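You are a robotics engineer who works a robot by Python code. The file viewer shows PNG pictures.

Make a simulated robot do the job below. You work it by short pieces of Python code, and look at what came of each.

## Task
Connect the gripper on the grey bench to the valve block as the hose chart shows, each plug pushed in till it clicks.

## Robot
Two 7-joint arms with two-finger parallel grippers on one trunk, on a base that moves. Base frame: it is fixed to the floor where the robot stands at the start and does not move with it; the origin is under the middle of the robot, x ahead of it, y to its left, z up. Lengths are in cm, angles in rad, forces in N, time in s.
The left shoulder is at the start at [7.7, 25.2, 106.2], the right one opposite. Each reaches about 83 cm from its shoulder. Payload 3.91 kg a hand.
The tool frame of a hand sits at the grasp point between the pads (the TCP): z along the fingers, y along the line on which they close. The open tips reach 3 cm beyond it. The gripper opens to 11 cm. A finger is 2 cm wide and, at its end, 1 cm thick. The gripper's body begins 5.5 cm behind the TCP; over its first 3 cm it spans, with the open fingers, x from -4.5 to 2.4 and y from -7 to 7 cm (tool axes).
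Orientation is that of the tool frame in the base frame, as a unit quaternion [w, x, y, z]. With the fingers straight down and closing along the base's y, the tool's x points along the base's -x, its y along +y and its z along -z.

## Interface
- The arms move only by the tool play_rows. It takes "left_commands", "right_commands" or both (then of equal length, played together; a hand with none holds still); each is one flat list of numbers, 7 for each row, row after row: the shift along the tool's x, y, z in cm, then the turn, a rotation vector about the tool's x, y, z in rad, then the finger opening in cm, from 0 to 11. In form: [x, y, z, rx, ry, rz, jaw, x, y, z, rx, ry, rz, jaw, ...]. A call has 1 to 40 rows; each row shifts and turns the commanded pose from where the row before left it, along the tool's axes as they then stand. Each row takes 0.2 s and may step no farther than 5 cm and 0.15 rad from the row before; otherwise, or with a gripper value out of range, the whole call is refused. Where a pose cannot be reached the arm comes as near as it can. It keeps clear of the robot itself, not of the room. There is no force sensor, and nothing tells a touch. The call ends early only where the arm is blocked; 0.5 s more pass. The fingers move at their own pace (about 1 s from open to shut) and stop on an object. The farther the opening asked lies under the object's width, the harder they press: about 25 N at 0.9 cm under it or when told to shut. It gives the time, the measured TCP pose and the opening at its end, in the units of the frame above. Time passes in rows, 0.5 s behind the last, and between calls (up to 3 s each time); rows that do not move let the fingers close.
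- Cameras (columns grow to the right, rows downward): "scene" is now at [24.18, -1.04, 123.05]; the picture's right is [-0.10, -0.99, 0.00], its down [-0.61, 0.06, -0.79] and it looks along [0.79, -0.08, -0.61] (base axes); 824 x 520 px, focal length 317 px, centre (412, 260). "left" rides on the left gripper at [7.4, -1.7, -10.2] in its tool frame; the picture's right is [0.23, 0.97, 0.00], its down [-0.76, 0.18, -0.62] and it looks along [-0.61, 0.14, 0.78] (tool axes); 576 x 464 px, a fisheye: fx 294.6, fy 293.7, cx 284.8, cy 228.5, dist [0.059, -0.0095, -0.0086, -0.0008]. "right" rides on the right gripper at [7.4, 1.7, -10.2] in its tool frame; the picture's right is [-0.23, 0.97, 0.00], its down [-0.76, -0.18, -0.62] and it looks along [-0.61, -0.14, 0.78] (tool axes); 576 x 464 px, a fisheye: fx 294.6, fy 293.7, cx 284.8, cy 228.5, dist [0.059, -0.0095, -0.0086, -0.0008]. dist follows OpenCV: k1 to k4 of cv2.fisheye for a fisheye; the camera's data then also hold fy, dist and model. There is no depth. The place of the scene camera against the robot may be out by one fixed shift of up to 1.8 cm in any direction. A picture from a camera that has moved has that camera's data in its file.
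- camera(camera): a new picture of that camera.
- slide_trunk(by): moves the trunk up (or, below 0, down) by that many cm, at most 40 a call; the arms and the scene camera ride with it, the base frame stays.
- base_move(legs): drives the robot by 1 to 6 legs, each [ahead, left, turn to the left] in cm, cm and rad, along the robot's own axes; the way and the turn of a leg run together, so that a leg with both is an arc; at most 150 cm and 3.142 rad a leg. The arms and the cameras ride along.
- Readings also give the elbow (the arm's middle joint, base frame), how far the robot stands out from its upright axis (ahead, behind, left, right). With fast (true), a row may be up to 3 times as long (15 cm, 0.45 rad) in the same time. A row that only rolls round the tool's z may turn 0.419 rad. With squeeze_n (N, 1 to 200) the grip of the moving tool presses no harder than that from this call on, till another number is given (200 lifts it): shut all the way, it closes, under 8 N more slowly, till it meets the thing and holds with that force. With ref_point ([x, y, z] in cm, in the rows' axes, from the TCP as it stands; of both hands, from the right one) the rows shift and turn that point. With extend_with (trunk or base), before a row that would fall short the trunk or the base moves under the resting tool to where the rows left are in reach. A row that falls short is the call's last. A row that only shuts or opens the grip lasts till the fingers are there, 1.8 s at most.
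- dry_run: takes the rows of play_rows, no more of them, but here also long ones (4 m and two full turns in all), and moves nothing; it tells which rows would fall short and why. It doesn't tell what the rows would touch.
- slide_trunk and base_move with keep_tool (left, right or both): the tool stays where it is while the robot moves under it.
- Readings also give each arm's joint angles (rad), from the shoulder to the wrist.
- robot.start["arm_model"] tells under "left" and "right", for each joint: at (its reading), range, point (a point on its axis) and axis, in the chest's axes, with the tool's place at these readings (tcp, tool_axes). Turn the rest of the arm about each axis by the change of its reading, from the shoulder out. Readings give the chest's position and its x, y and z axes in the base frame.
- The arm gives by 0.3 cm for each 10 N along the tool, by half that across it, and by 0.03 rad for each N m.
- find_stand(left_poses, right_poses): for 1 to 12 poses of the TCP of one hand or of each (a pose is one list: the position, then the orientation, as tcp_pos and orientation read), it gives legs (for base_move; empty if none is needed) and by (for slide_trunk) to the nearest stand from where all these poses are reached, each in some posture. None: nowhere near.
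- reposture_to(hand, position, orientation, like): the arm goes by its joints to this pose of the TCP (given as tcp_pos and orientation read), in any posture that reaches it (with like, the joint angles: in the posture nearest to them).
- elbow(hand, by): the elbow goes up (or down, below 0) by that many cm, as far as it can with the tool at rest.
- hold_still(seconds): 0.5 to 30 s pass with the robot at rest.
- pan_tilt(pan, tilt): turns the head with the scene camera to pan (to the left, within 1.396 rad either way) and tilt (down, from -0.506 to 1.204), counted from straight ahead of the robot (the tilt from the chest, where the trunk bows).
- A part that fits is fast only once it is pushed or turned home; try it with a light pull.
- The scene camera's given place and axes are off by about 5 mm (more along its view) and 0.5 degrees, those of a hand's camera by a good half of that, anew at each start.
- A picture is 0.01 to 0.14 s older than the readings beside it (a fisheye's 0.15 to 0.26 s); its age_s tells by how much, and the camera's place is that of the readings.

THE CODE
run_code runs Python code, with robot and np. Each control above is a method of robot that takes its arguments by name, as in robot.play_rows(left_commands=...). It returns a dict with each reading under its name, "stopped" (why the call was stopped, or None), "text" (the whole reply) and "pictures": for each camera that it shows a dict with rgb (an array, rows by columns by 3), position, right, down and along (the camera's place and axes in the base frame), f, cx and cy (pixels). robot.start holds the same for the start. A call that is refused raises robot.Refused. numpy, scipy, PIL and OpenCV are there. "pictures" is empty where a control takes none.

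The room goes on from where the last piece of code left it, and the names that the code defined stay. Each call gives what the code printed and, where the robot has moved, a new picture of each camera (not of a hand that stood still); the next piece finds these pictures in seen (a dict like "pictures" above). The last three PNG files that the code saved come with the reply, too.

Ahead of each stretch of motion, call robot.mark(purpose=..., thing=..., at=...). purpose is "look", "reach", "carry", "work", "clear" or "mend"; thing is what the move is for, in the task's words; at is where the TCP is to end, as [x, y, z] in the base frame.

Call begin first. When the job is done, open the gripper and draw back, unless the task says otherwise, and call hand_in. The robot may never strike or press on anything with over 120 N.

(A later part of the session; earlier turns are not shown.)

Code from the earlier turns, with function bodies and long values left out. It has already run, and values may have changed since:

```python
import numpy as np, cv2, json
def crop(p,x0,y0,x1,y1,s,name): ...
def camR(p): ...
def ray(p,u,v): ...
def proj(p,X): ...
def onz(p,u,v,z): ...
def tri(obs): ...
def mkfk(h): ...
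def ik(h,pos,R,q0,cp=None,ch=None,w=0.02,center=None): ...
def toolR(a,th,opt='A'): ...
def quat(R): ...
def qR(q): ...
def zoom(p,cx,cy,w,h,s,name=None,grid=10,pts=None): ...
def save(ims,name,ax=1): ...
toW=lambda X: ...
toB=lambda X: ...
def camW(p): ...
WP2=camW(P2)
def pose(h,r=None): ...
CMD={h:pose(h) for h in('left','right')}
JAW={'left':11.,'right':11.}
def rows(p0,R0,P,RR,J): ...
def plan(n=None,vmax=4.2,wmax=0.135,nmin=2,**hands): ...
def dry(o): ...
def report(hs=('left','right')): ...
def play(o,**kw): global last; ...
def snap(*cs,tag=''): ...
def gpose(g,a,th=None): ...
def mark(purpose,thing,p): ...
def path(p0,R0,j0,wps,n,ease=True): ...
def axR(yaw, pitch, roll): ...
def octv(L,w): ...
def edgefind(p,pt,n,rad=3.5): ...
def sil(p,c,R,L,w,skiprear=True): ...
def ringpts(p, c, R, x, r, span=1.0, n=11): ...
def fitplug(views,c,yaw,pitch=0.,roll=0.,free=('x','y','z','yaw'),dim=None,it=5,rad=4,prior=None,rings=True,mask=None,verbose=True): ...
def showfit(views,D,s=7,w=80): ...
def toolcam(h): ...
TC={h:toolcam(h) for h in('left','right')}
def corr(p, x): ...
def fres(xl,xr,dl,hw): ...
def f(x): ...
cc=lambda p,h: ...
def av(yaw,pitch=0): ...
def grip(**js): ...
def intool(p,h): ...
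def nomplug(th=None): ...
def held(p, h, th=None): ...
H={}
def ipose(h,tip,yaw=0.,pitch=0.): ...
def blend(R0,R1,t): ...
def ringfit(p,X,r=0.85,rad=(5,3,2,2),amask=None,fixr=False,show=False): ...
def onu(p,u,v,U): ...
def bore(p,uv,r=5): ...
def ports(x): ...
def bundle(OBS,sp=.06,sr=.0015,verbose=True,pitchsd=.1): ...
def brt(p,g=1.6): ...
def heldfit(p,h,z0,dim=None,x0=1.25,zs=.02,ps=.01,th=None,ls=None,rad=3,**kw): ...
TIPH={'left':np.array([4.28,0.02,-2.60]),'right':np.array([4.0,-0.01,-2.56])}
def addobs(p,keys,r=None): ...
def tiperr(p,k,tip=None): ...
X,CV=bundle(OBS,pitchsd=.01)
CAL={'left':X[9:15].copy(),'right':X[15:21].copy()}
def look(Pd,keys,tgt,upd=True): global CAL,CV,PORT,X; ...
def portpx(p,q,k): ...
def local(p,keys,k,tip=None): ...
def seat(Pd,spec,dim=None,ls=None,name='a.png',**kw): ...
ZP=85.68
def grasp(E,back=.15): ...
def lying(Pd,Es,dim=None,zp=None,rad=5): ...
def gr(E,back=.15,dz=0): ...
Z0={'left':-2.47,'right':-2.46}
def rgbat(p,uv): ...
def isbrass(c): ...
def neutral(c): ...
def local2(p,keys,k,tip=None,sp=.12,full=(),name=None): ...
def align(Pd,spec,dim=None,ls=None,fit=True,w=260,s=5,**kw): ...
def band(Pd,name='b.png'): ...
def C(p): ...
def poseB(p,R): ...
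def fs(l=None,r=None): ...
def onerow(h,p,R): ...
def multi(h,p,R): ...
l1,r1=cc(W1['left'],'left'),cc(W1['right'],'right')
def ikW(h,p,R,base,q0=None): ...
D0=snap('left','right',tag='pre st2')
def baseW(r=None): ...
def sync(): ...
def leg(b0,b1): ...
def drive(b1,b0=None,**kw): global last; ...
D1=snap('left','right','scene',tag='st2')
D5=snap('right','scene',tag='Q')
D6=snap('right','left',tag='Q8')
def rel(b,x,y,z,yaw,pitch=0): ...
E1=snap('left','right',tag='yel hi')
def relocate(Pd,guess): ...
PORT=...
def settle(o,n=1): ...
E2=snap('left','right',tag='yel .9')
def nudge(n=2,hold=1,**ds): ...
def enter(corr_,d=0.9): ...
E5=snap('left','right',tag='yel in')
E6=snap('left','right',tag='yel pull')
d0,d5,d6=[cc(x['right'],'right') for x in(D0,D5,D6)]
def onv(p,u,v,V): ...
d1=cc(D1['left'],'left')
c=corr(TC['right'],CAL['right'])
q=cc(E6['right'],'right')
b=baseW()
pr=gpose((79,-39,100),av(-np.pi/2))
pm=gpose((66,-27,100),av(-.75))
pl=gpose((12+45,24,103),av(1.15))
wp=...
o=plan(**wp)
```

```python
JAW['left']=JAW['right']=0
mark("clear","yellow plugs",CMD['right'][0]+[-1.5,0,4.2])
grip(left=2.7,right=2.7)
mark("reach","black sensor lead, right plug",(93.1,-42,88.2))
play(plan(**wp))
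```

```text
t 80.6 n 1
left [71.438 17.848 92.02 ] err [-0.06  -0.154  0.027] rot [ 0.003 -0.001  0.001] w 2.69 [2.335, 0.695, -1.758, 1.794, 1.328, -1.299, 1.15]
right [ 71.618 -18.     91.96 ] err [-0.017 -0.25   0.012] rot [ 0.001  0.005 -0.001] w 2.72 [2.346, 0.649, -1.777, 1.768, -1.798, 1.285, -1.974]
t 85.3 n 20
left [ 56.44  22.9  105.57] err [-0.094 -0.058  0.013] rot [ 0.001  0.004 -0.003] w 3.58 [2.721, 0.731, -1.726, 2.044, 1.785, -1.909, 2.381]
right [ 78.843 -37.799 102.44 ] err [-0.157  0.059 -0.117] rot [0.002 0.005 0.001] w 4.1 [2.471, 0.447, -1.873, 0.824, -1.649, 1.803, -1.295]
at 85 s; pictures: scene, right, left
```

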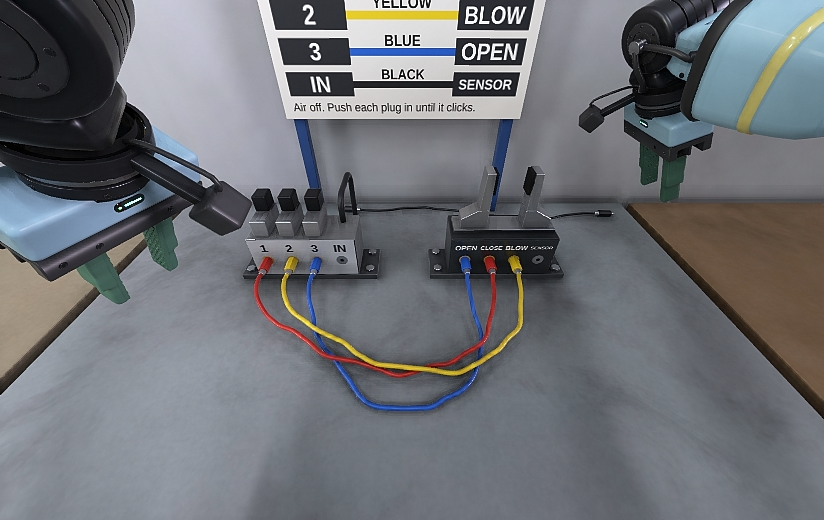

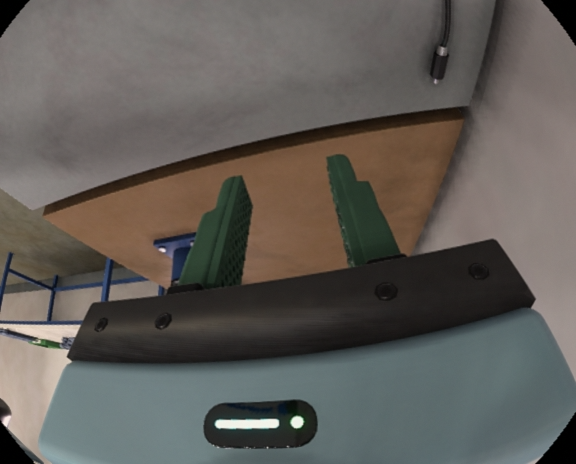

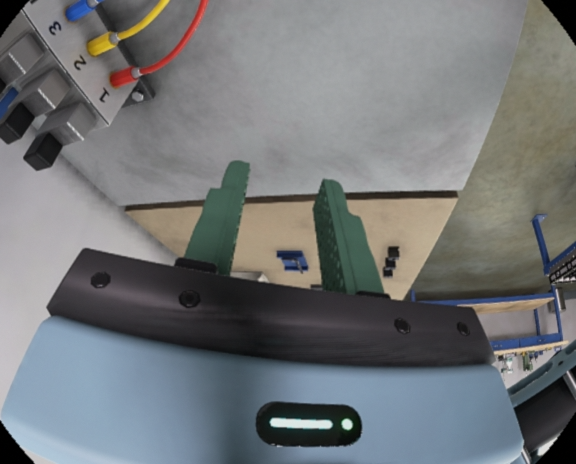

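```python
F0=snap('left','right',tag='pre st4')
drive((23.5,-5,0))
F1=snap('right','left',tag='st4')
save([zoom(brt(F0['left']),110,45,110,90,7),zoom(brt(F1['right']),310,50,110,90,7)],'a.png')
```

```text
[11.448414517529763, -4.290707026643709, -0.0030000000000000027] None t 87.1 base [23.422 -4.9   -0.005] chest [ 29.194  -4.901 107.37 ]
left [ 67.867  18.522 105.52 ] err [0. 0. 0.] rot [0. 0. 0.] w 3.58 [2.723, 0.733, -1.726, 2.047, 1.784, -1.909, 2.382]
right [ 89.891 -42.365 102.47 ] err [0. 0. 0.] rot [0. 0. 0.] w 4.1 [2.471, 0.447, -1.873, 0.824, -1.649, 1.803, -1.293]
at 87 s; pictures: scene, right, left, a.png
```

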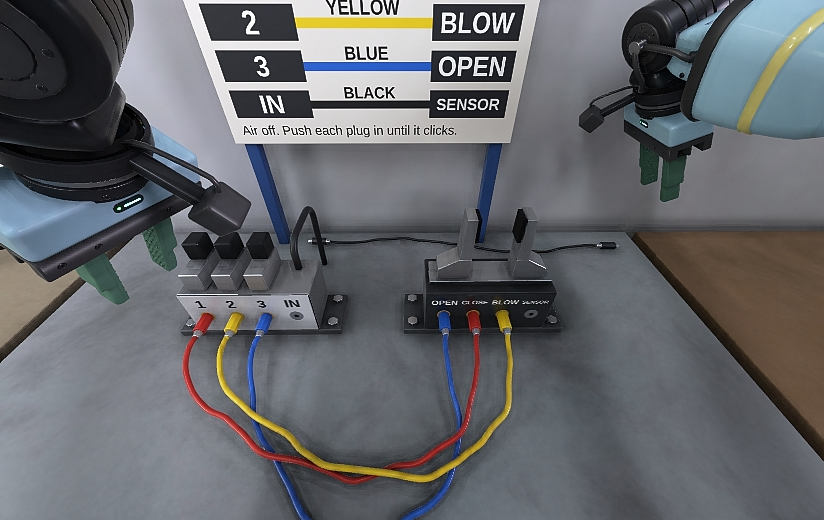

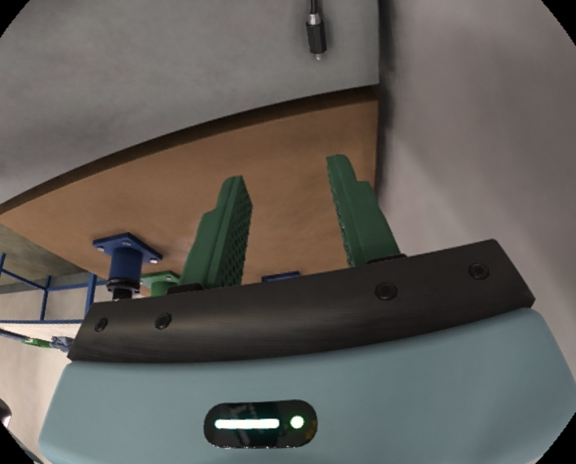

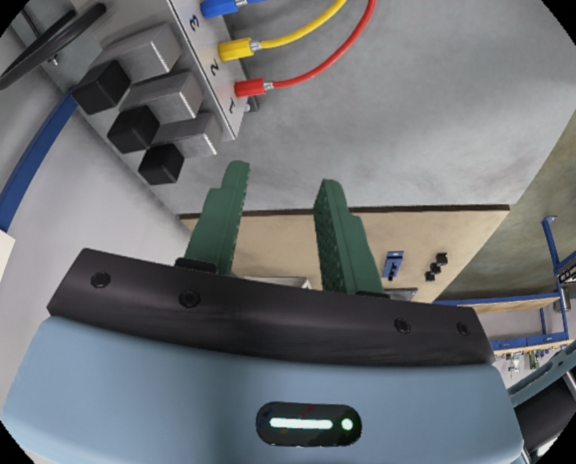

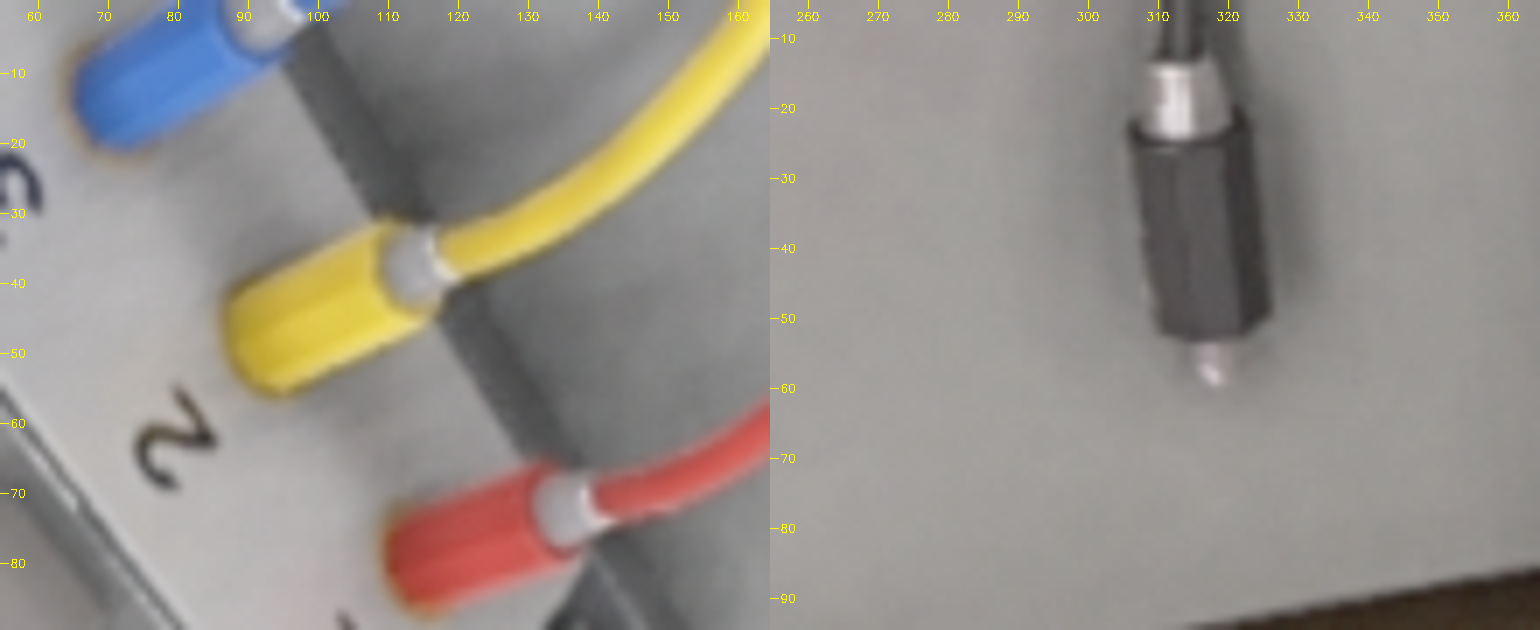

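```python
DK=dict(L=2.63,w=1.4,rf=.53,lf=.8,rh=.23)
p=cc(F1['right'],'right');KP=fitplug([p],onz(p,316,36,ZP),-np.pi/2,free=('x','y','yaw'),dim=DK,rad=3)
print('pin tip',onz(p,318,59,ZP)-KP['c'],'back edge',onz(p,378.5,50,85))
c=KP['c']-[0.7,0,0]
p1,R1=gr(dict(c=c,yaw=KP['yaw']))
o=settle(plan(vmax=3.5,right=[(p1+[-.3,0,8],R1,4.2,1),(p1+[0,0,3.0],R1,4.0,.8)]));dry(o)
```

```text
{'x': 93.837, 'y': -43.168, 'yaw': -1.611} rms 0.39 67
pin tip [-0.165 -2.236  0.   ] back edge [ 99.223 -45.919  85.   ]
6 rows: every row is in reach
at 87 s; pictures: scene
```

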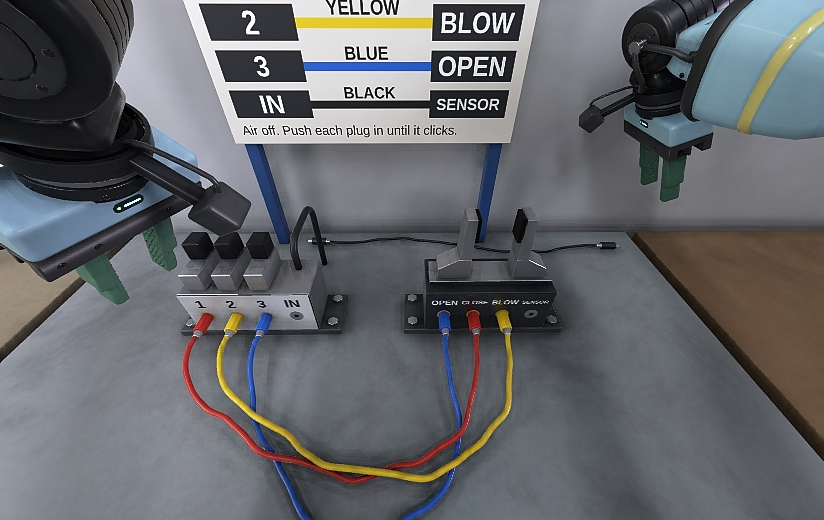

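```python
p1,R1=gr(dict(c=c,yaw=-1.585))
play(settle(plan(vmax=3.5,right=[(p1+[-.3,0,8],R1,4.2,1),(p1+[0,0,3.0],R1,4.0,.8)])))
F2=snap('right',tag='blk3');G=lying(F2,{'right':KP},dim=DK)
print(G['right']['c']-pose('right')[0],G['right']['c']-CMD['right'][0])
```

```text
t 88.9 n 6
right [ 93.415 -41.733  91.36 ] err [0.261 0.193 0.183] rot [ 0.002  0.001 -0.003] w 4.0 [2.26, 0.335, -1.885, 0.607, -1.682, 1.625, -1.316]
{'x': 94.033, 'y': -43.26, 'yaw': -1.607} rms 0.71 80
{'x': 93.973, 'y': -43.82, 'z': 85.149, 'yaw': -1.601} rms 0.32 78
[ 0.618 -1.527 -5.68 ] [ 0.879 -1.334 -5.497]
at 89 s; pictures: scene, right, a.png
```

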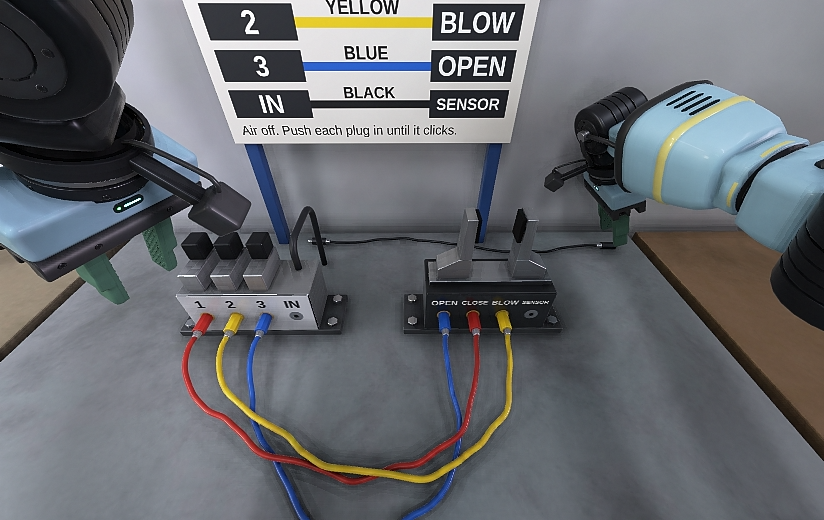

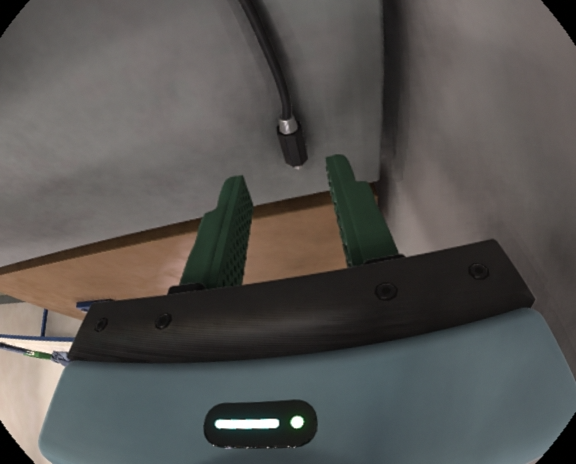

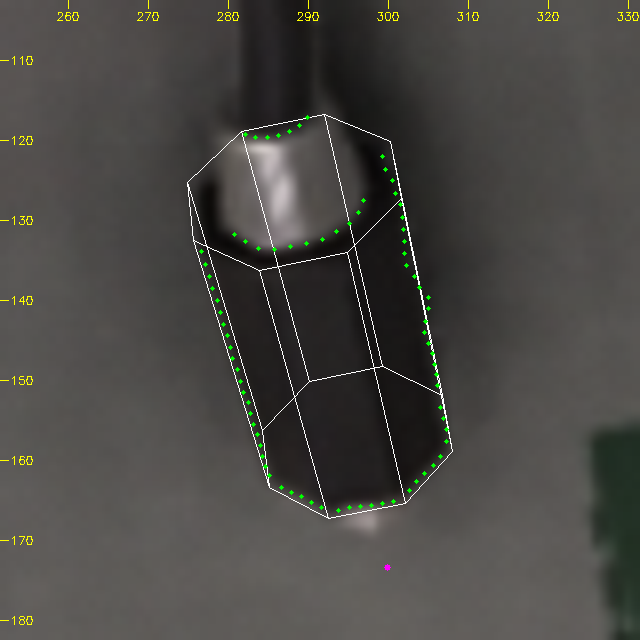

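```python
o=plan(n=3,right=[(CMD['right'][0]+[0.1,-.14,-3.1],CMD['right'][1],3.6,1)]);play(o)
grip(right=0)
F3=snap('right',tag='blk shut')
Z0['right']=-2.48;LK=1.0
H['right']=heldfit(F3['right'],'right',Z0['right'],dim=DK,ls=LK,ps=.02);TIPH['right']=H['right']['tip'];save([H['right']['im']],'a.png')
```

```text
t 90.2 n 3
right [ 93.486 -42.035  88.08 ] err [0.231 0.031 0.003] rot [ 0.     0.002 -0.004] w 3.59 [2.21, 0.335, -1.888, 0.6, -1.693, 1.578, -1.302]
t 91.4 n 1
right [ 93.452 -42.022  88.15 ] err [0.198 0.045 0.073] rot [ 0.     0.002 -0.004] w 1.27 [2.21, 0.337, -1.888, 0.599, -1.693, 1.578, -1.304]
{'x': 1.233, 'y': -0.028, 'z': -2.481, 'yaw': -0.0, 'pitch': -0.032, 'roll': 0.001} rms 0.75 41
   tip [ 3.547 -0.028 -2.555] [295.403 208.26 ]
at 91 s; pictures: scene, right, a.png
```

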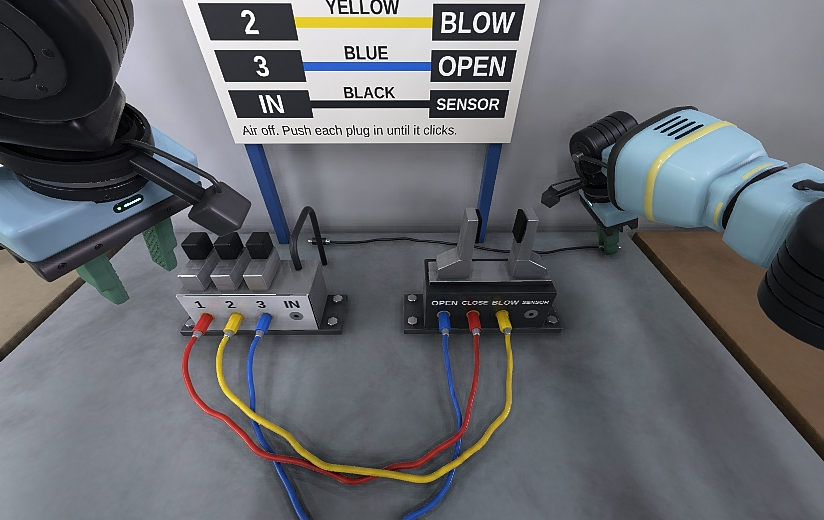

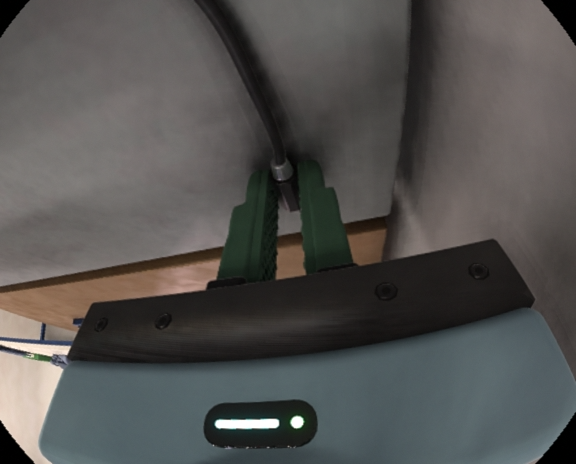

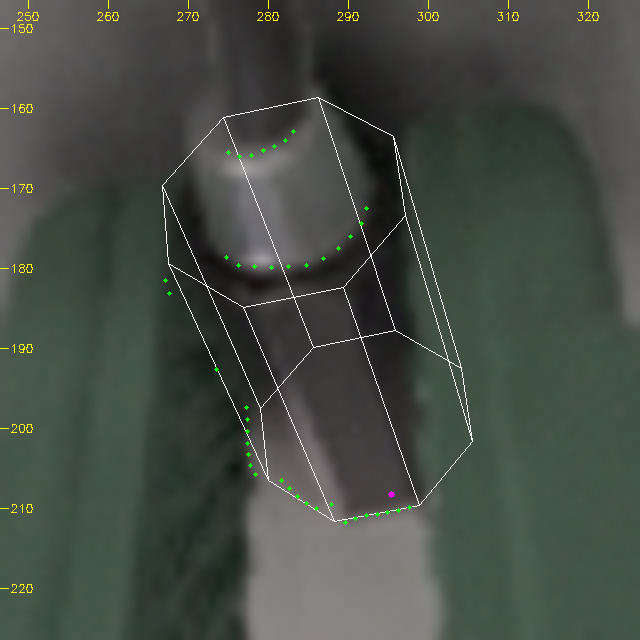

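```python
pa=gpose((90,-47,88.5),av(-1.6,.02));pb=gpose((80,-54,91),av(-1.68,.05));pc=gpose((67,-56,93),av(-1.78,.08))
o=plan(vmax=3.2,right=[(*pa,0,.6),(*pb,0,1.2),(*pc,0,1.3)]);dry(o)
st5=(14,-17,-.5)
print(ikW('right',*pc,baseW()),ikW('right',*pc,st5))
mark("carry","black sensor lead, drawn out from behind the gripper",pc[0])
```

```text
14 rows: every row is in reach
(np.float64(0.0), array([ 2.53,  1.28, -1.86,  1.92, -1.79,  1.98, -0.82]), 'elbow', array([ 43., -61., 110.]), 'wrist', array([ 69., -46., 112.])) (np.float64(0.0), array([ 2.36, -0.06, -1.85,  0.85, -1.63,  1.78, -1.03]), 'elbow', array([ 39., -54., 113.]), 'wrist', array([ 69., -46., 112.]))
at 91 s; pictures: scene
```

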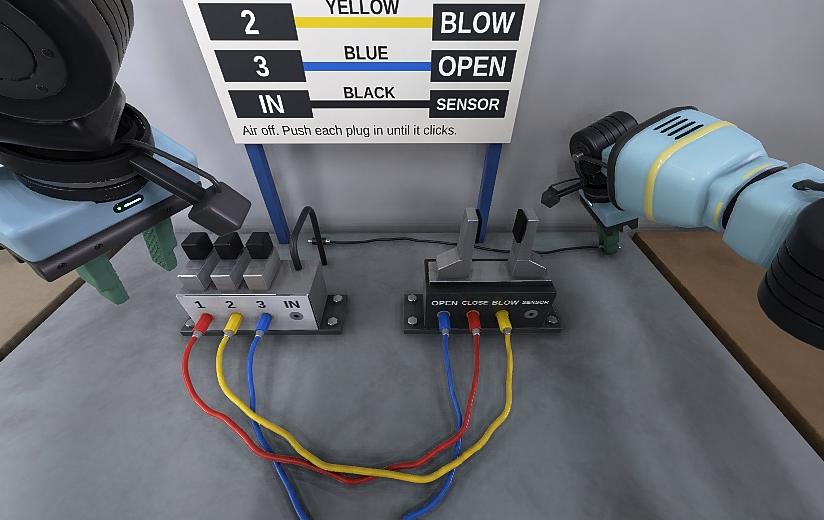

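```python
play(settle(o))
```

```text
t 94.7 n 15
right [ 67.503 -54.706  95.32 ] err [ 0.224 -0.019 -0.137] rot [ 0.001 -0.001  0.001] w 1.27 [2.585, 1.265, -1.929, 1.909, -1.777, 1.955, -0.819]
at 95 s; pictures: scene, right
```

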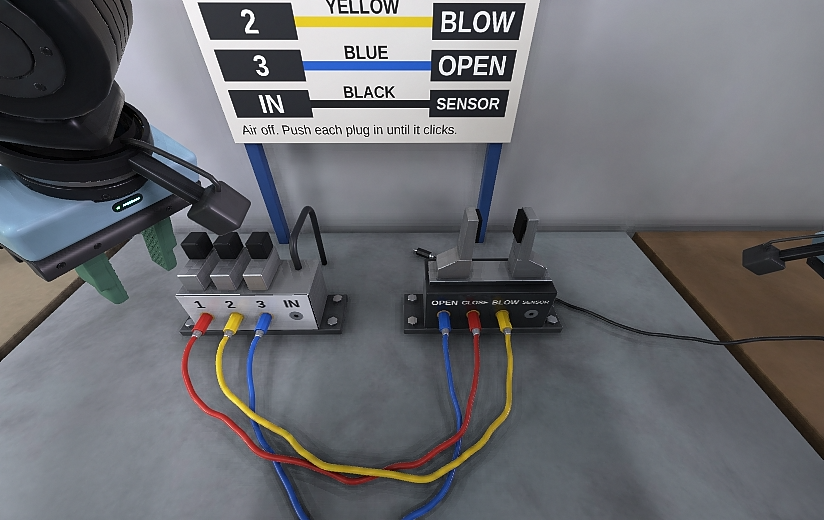

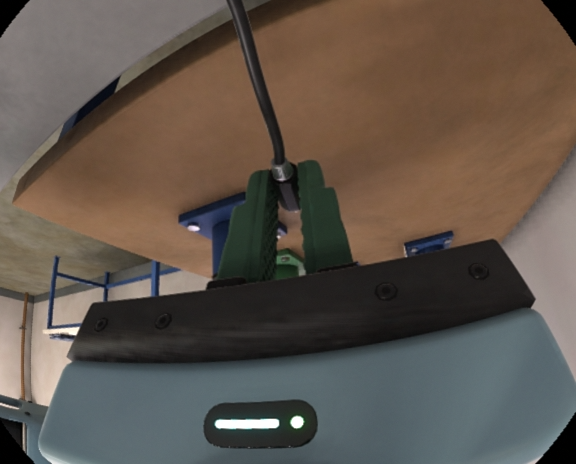

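```python
F4=snap('scene','right',tag='blk out')
save([zoom(brt(F4['scene']),565,305,70,60,10),zoom(brt(F4['scene']),424,255,70,60,10)],'a.png')
s=F4['scene'];print([onz(s,*x,84.15).round(1) for x in[(558,301),(600,317),(640,331),(700,340)]],onz(s,424,254,84.6))
H['right']=heldfit(F4['right'],'right',Z0['right'],dim=DK,ls=LK,ps=.02,rad=2);save([H['right']['im']],'b.png')
```

```text
[array([ 80.6, -28.6,  84.2]), array([ 77.4, -33.8,  84.2]), array([ 74.8, -38.5,  84.2]), array([ 73.2, -46.2,  84.2])] [91.832 -7.602 84.6  ]
{'x': 1.202, 'y': 0.0, 'z': -2.481, 'yaw': -0.001, 'pitch': -0.04, 'roll': 0.001} rms 0.63 40
   tip [ 3.515 -0.002 -2.574] [295.709 207.609]
at 95 s; pictures: a.png, b.png
```

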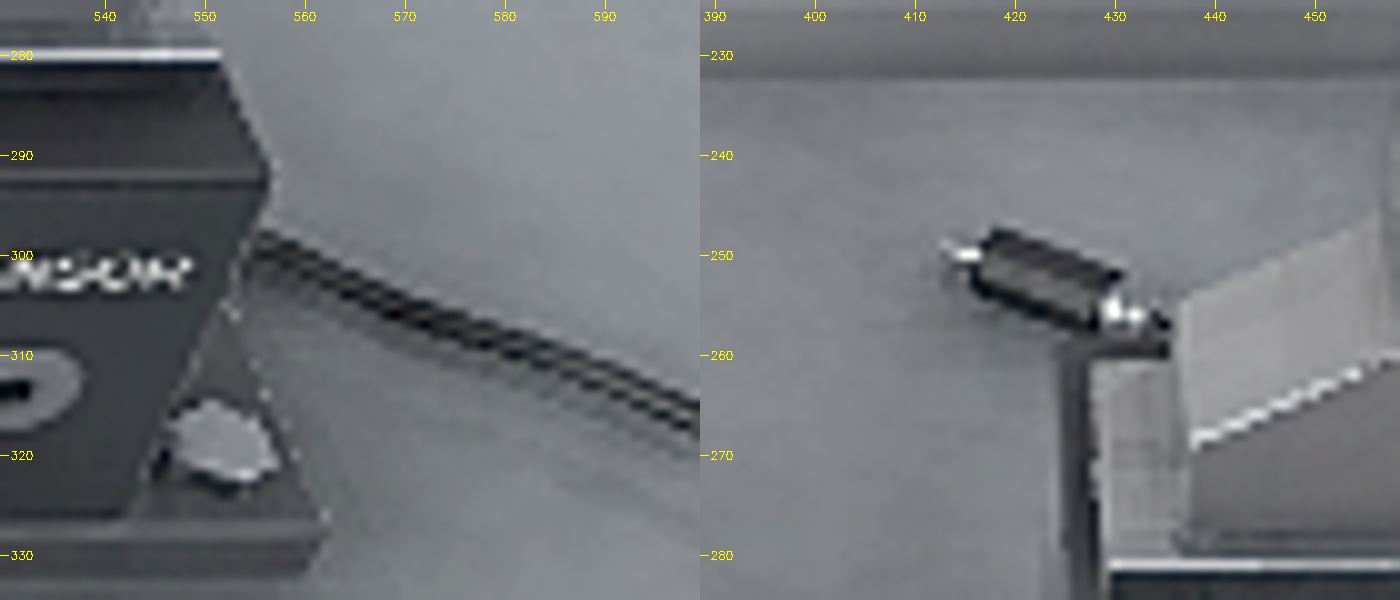

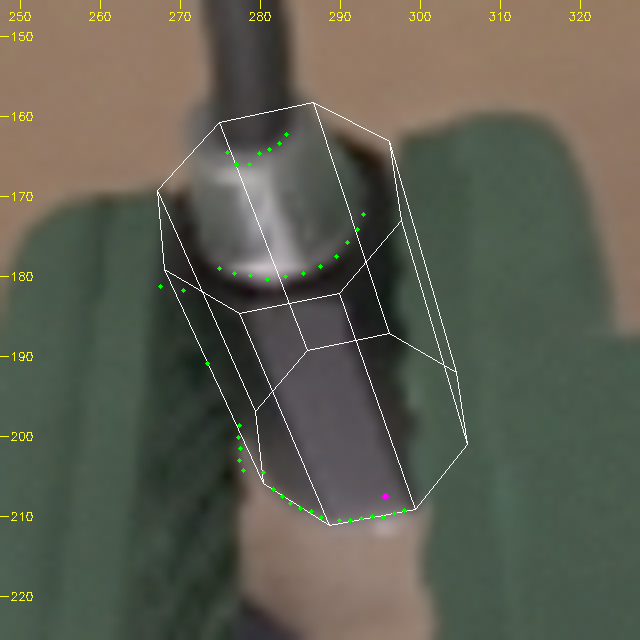

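```python
mark("reach","black sensor lead, far plug",(72,-36,88))
drive(st5,keep_tool='right')
```

```text
[-6.190327698859435, -14.20508847862134, -0.495] None t 99.5 base [ 13.468 -17.462  -0.504] chest [ 18.696 -20.303 107.51 ]
left [ 63.917 -18.09  105.56 ] err [0. 0. 0.] rot [0. 0. 0.] w 3.58 [2.719, 0.733, -1.728, 2.049, 1.782, -1.908, 2.382]
right [ 66.836 -55.196  95.48 ] err [0. 0. 0.] rot [0. 0. 0.] w 1.27 [2.34, -0.072, -1.822, 0.819, -1.665, 1.785, -1.044]
at 99 s; pictures: scene, right, left
```

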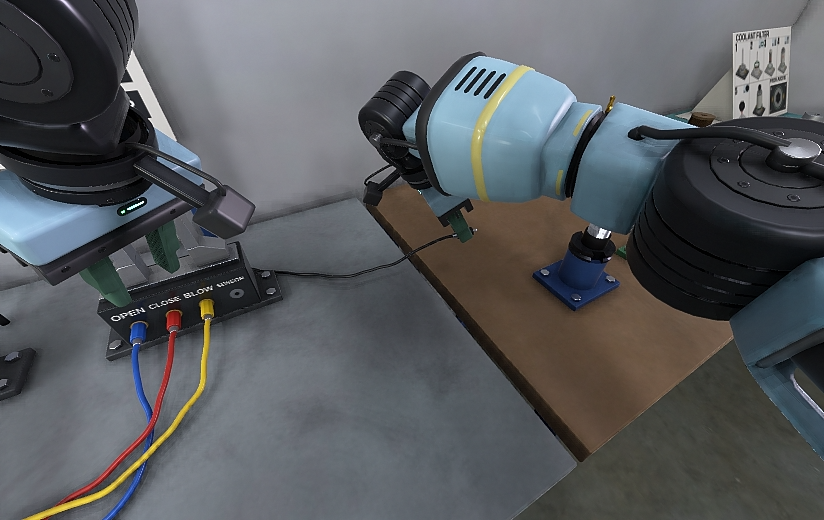

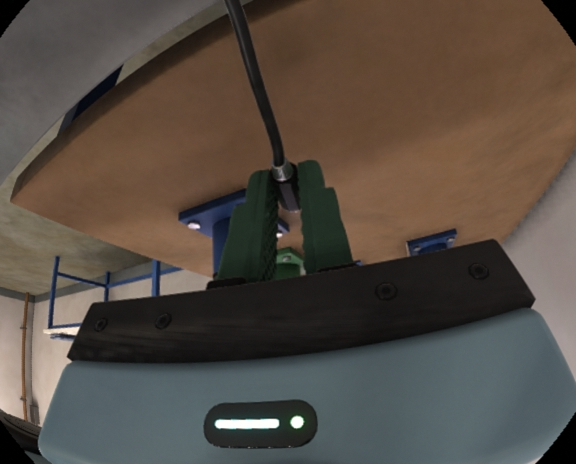

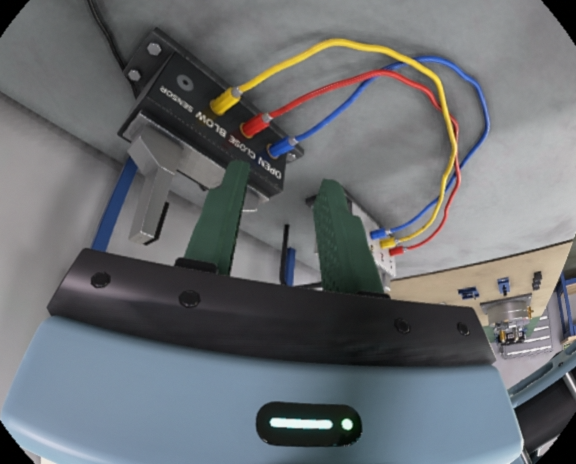

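```python
F5=snap('scene');s=F5['scene'];print([onz(s,*x,84.9).round(1) for x in[(533,275),(577,307),(618,283)]])
pa=gpose((51,-56.5,96),av(-1.9,.12));pb=gpose((38,-61,98.5),av(-2.0,.17));pl=gpose((68,-30,99),av(.66))
o=settle(plan(vmax=3.2,right=[(*pa,0,1),(*pb,0,.9)],left=[(*pl,3.6,1)]));dry(o)
```

```text
[array([ 58.5, -65.8,  84.9]), array([ 50. , -66.6,  84.9]), array([ 50.3, -76.8,  84.9])]
13 rows: every row is in reach
at 99 s; pictures: scene
```

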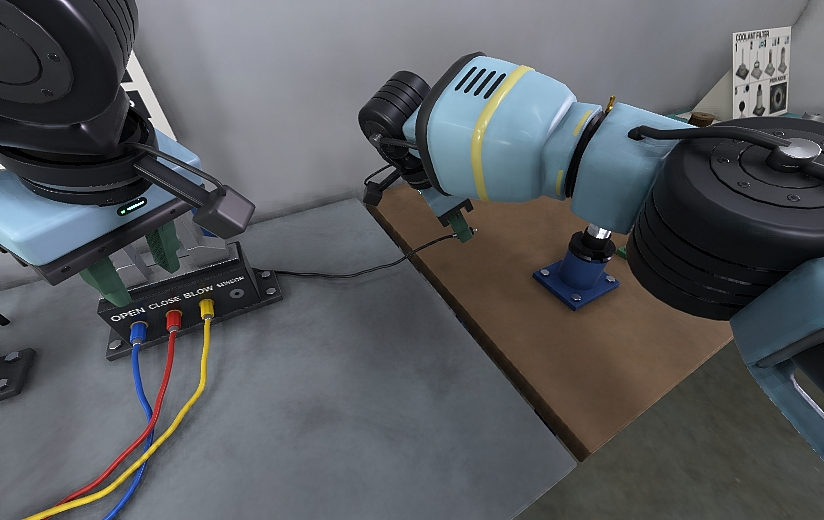

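```python
play(o)
```

```text
t 102.2 n 13
right [ 38.798 -59.609 100.7  ] err [ 0.149 -0.026 -0.127] rot [-0.002  0.005  0.003] w 1.27 [2.728, 0.644, -1.929, 2.096, -1.337, 1.929, -0.342]
left [ 67.126 -30.695 101.6  ] err [0.028 0.005 0.043] rot [ 0.004  0.002 -0.002] w 3.58 [2.557, 0.379, -1.761, 1.641, 1.669, -1.827, 2.34]
at 102 s; pictures: scene, right, left
```

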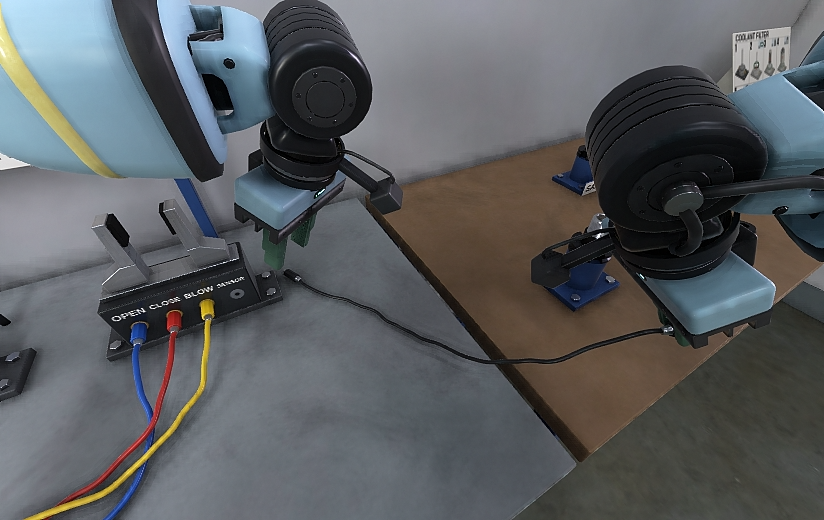

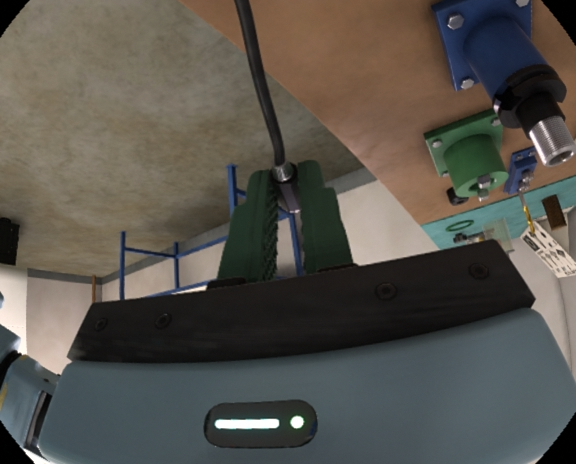

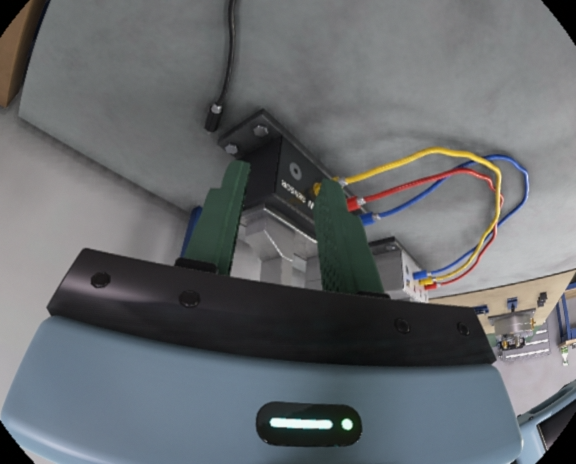

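```python
F6=snap('left');p=cc(F6['left'],'left')
a,b=onz(p,216,110,ZP),onz(p,210.5,128,ZP);print(a,b,np.arctan2(*(b-a)[1::-1]),'plate',onz(p,218,140,86),onz(p,263,110,86))
pb=gpose((29,-67,100.5),av(-2.08,.2));print(ikW('right',*pb,baseW()))
pl=gpose((71,-36.3,93.5),av(.6))
o=settle(plan(vmax=3.0,right=[(*pb,0,1)],left=[(*pl,3.6,1)]));dry(o)
```

```text
[ 78.093 -30.471  85.68 ] [ 80.49  -29.271  85.68 ] 0.4640009835059284 plate [ 80.952 -27.754  86.   ] [ 74.236 -27.737  86.   ]
(np.float64(0.0), array([ 2.95,  0.94, -2.07,  2.28, -1.34,  2.01, -0.42]), 'elbow', array([ 10., -73., 121.]), 'wrist', array([ 35., -56., 118.]))
6 rows: every row is in reach
at 102 s; pictures: scene
```

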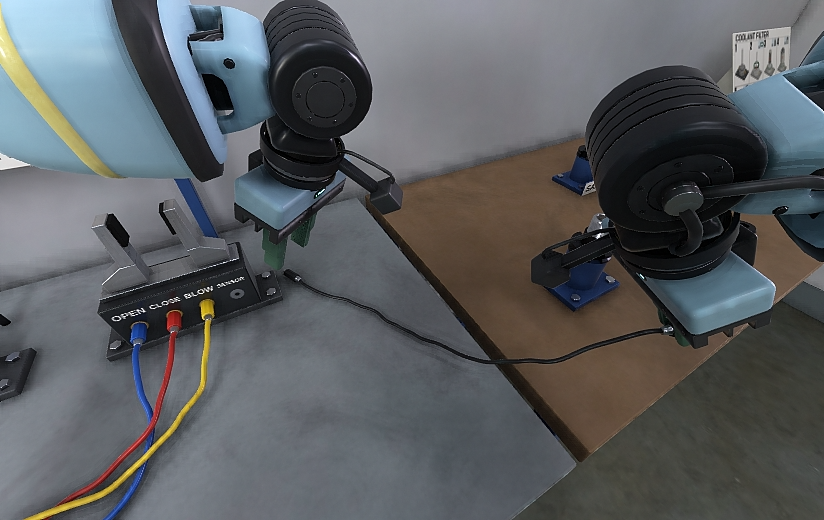

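```python
play(o)
F7=snap('left','right',tag='Qk8')
```

```text
t 104.0 n 6
right [ 29.988 -65.64  102.48 ] err [ 0.195 -0.061 -0.299] rot [ 0.    -0.002  0.005] w 1.27 [2.911, 0.951, -2.051, 2.279, -1.365, 2.016, -0.415]
left [ 70.071 -36.97   96.3  ] err [ 0.014 -0.025  0.243] rot [-0.006 -0.002  0.001] w 3.58 [2.442, 0.22, -1.817, 1.391, 1.566, -1.71, 2.215]
at 104 s; pictures: scene, right, left
```

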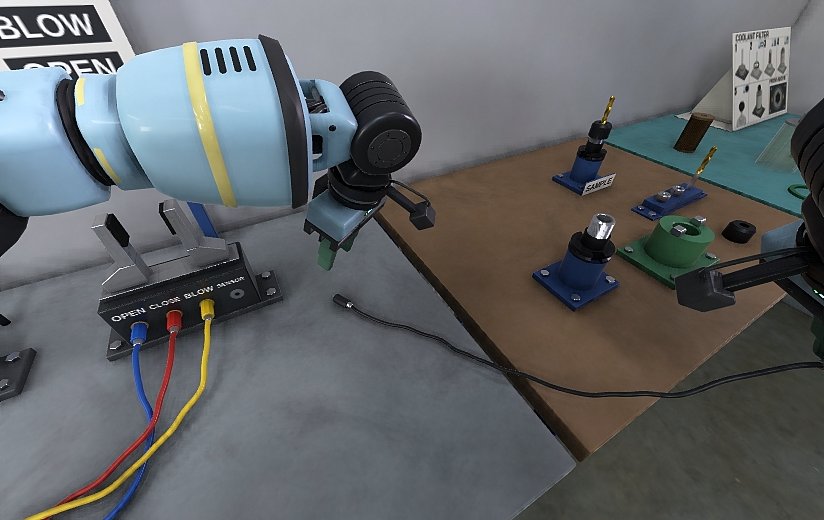

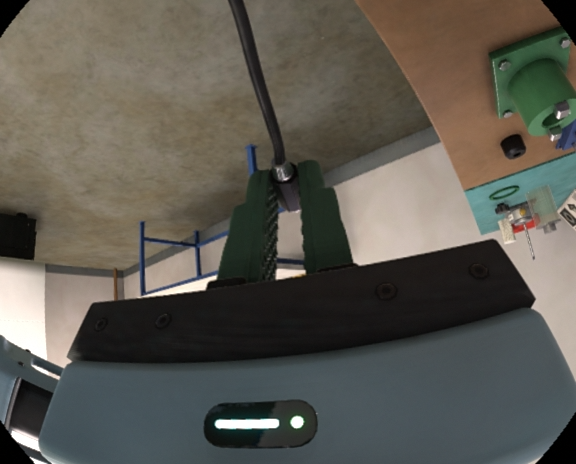

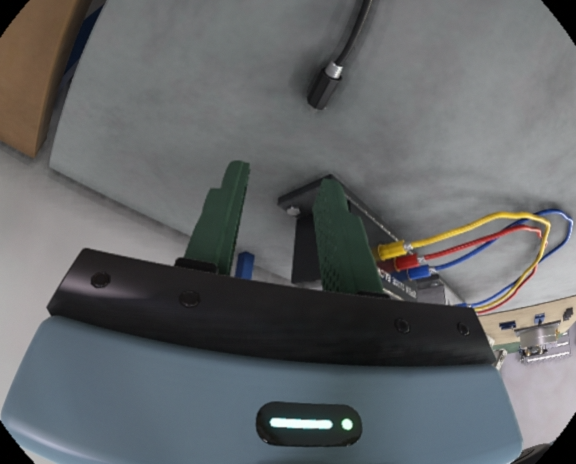

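```python
p=cc(F7['left'],'left')
a,b=onz(p,331,75,ZP),onz(p,316,102,ZP);y0=np.arctan2(*(b-a)[1::-1]);print(a,b,y0)
G=lying(F7,{'left':dict(c=(a+b)/2,yaw=y0)},dim=DK,rad=3)
E=fitplug([p],G['left']['c'],G['left']['yaw'],free=('x','y','yaw','L','w','roll'),dim=DK,rad=2)
q=brt(p,1.3);zoom(q,320,95,50,50,16,'b.png',pts=proj(p,np.array([G['left']['c']+G['left']['R'][:,0]*(1.3+x) for x in(0.8,1.0,1.2)])))
```

```text
[ 68.097 -36.188  85.68 ] [ 70.228 -35.073  85.68 ] 0.4821817507096667
{'x': 69.088, 'y': -35.689, 'yaw': 0.499} rms 0.73 78
{'x': 69.382, 'y': -35.342, 'z': 85.013, 'yaw': 0.479} rms 0.46 76
{'x': 69.105, 'y': -35.684, 'yaw': 0.489, 'L': 2.613, 'w': 1.306, 'roll': -0.264} rms 0.35 77
at 104 s; pictures: a.png, b.png
```

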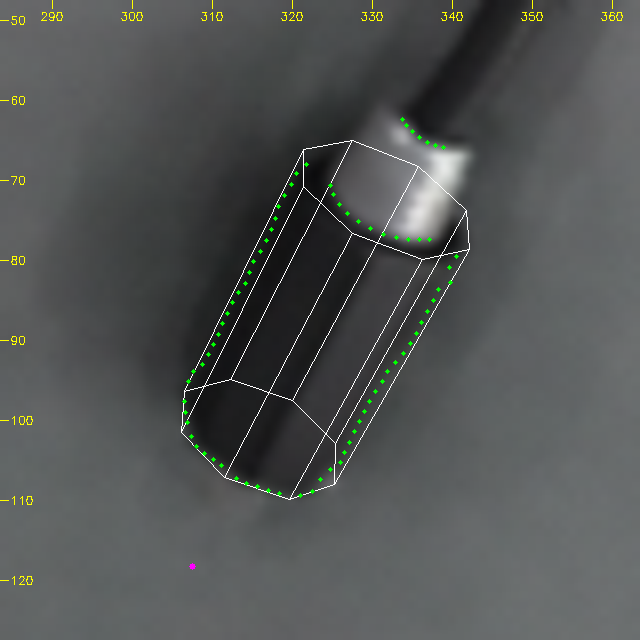

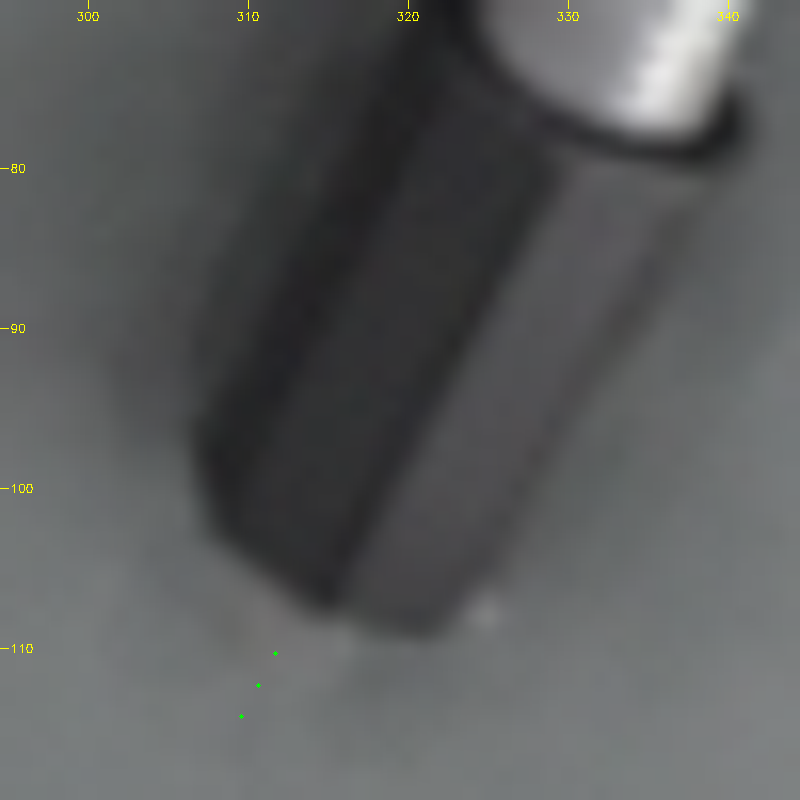

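```python
G['left']['yaw']=.49
p1,R1=gr(G['left'],back=.15,dz=-.03)
play(plan(vmax=2.2,left=[(p1+[0,0,3],R1,3.4,1),(p1,R1,2.9,.7)]))
grip(left=0)
F8=snap('left',tag='Qk shut')
Z0['left']=-2.48
H['left']=heldfit(F8['left'],'left',Z0['left'],dim=DK,ls=LK,ps=.02);TIPH['left']=H['left']['tip'];save([H['left']['im']],'a.png')
```

```text
t 105.7 n 5
left [ 67.814 -36.289  88.   ] err [-0.178 -0.016 -0.147] rot [-0.003 -0.003  0.004] w 2.86 [2.347, 0.25, -1.881, 1.552, 1.463, -1.588, 2.278]
t 106.3 n 1
left [ 67.822 -36.277  88.   ] err [-0.171 -0.004 -0.147] rot [-0.003 -0.003  0.004] w 1.35 [2.347, 0.25, -1.881, 1.552, 1.463, -1.59, 2.278]
{'x': 1.416, 'y': -0.091, 'z': -2.483, 'yaw': -0.001, 'pitch': -0.004, 'roll': 0.002} rms 0.82 50
   tip [ 3.731 -0.093 -2.493] [271.834 213.495]
at 106 s; pictures: scene, left, a.png
```

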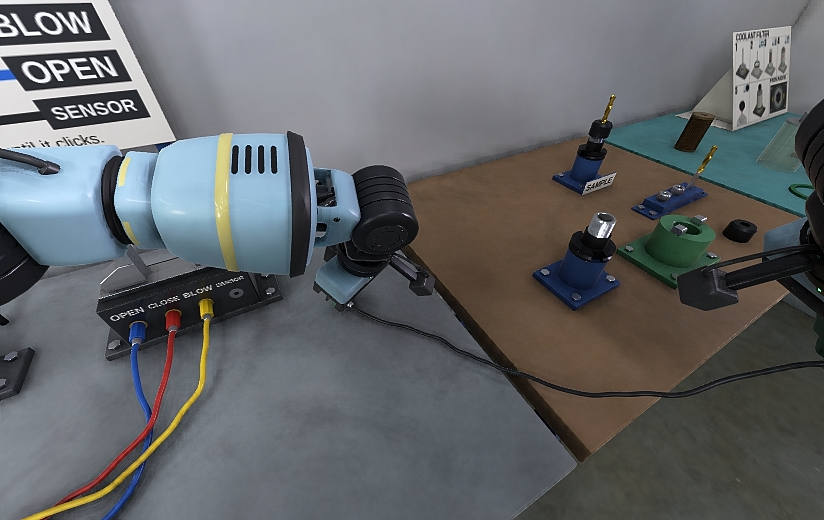

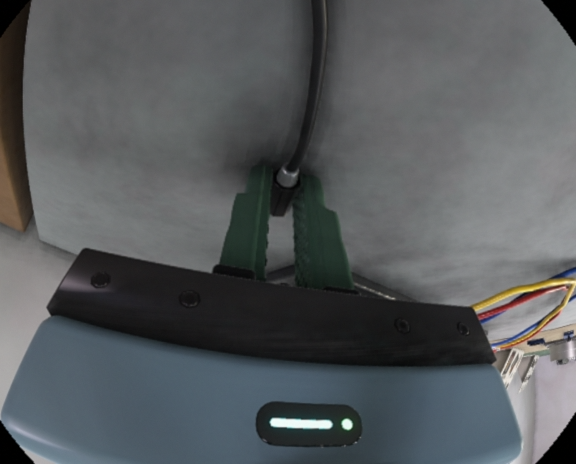

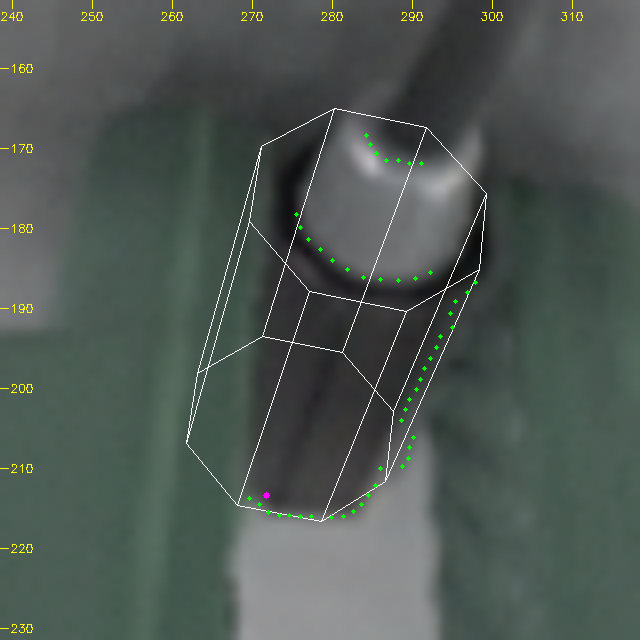

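```python
b=baseW();print(b)
pl=rel(b,51,16,111.5,0);pr=rel(b,51,-16,111.5,0)
l0,Rl0=CMD['left'];r0,Rr0=CMD['right']
wp={'right':[(r0+[2,1.6,1.8],blend(Rr0,pr[1],.12),0,.25),(*pr,0,1)],'left':[(l0+[-1.5,-0.3,7],blend(Rl0,pl[1],.1),0,.25),(*pl,0,1)]}
o=plan(**wp);dry(o)
P_={h:path(*CMD[h],0,wp[h],len(o[h]))[0] for h in wp};print(np.linalg.norm(P_['left']-P_['right'],axis=1))
```

```text
[ 13.46  -17.473  -0.504]
17 rows: every row is in reach
[49.446 48.312 46.995 45.596 44.185 42.721 41.238 39.774 38.365 37.047 35.848 34.796 33.908 33.192 32.645 32.255 32.   ]
at 106 s; pictures: scene
```

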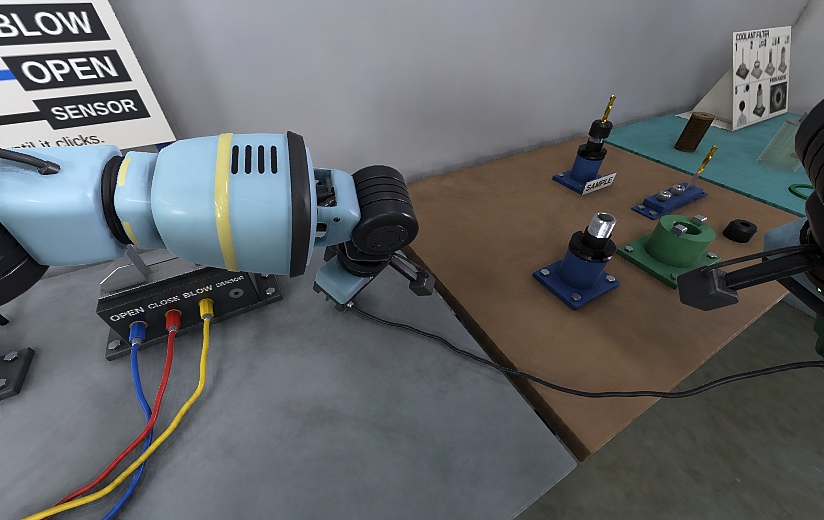

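```python
mark("carry","black sensor lead to IN and SENSOR",ipose('left',PORT['IN'])[0])
play(o)
```

```text
t 110.2 n 17
right [ 49.443 -55.313 113.95 ] err [ 0.05   0.25  -0.107] rot [-0.002  0.002  0.006] w 1.27 [2.714, 0.658, -1.517, 1.845, -1.405, 1.682, -1.946]
left [ 64.925 -27.586 113.99 ] err [ 0.079 -0.045 -0.067] rot [-0.005 -0.002 -0.001] w 1.35 [2.707, 0.656, -1.506, 1.841, 1.73, -1.686, 1.197]
at 110 s; pictures: scene, right, left
```

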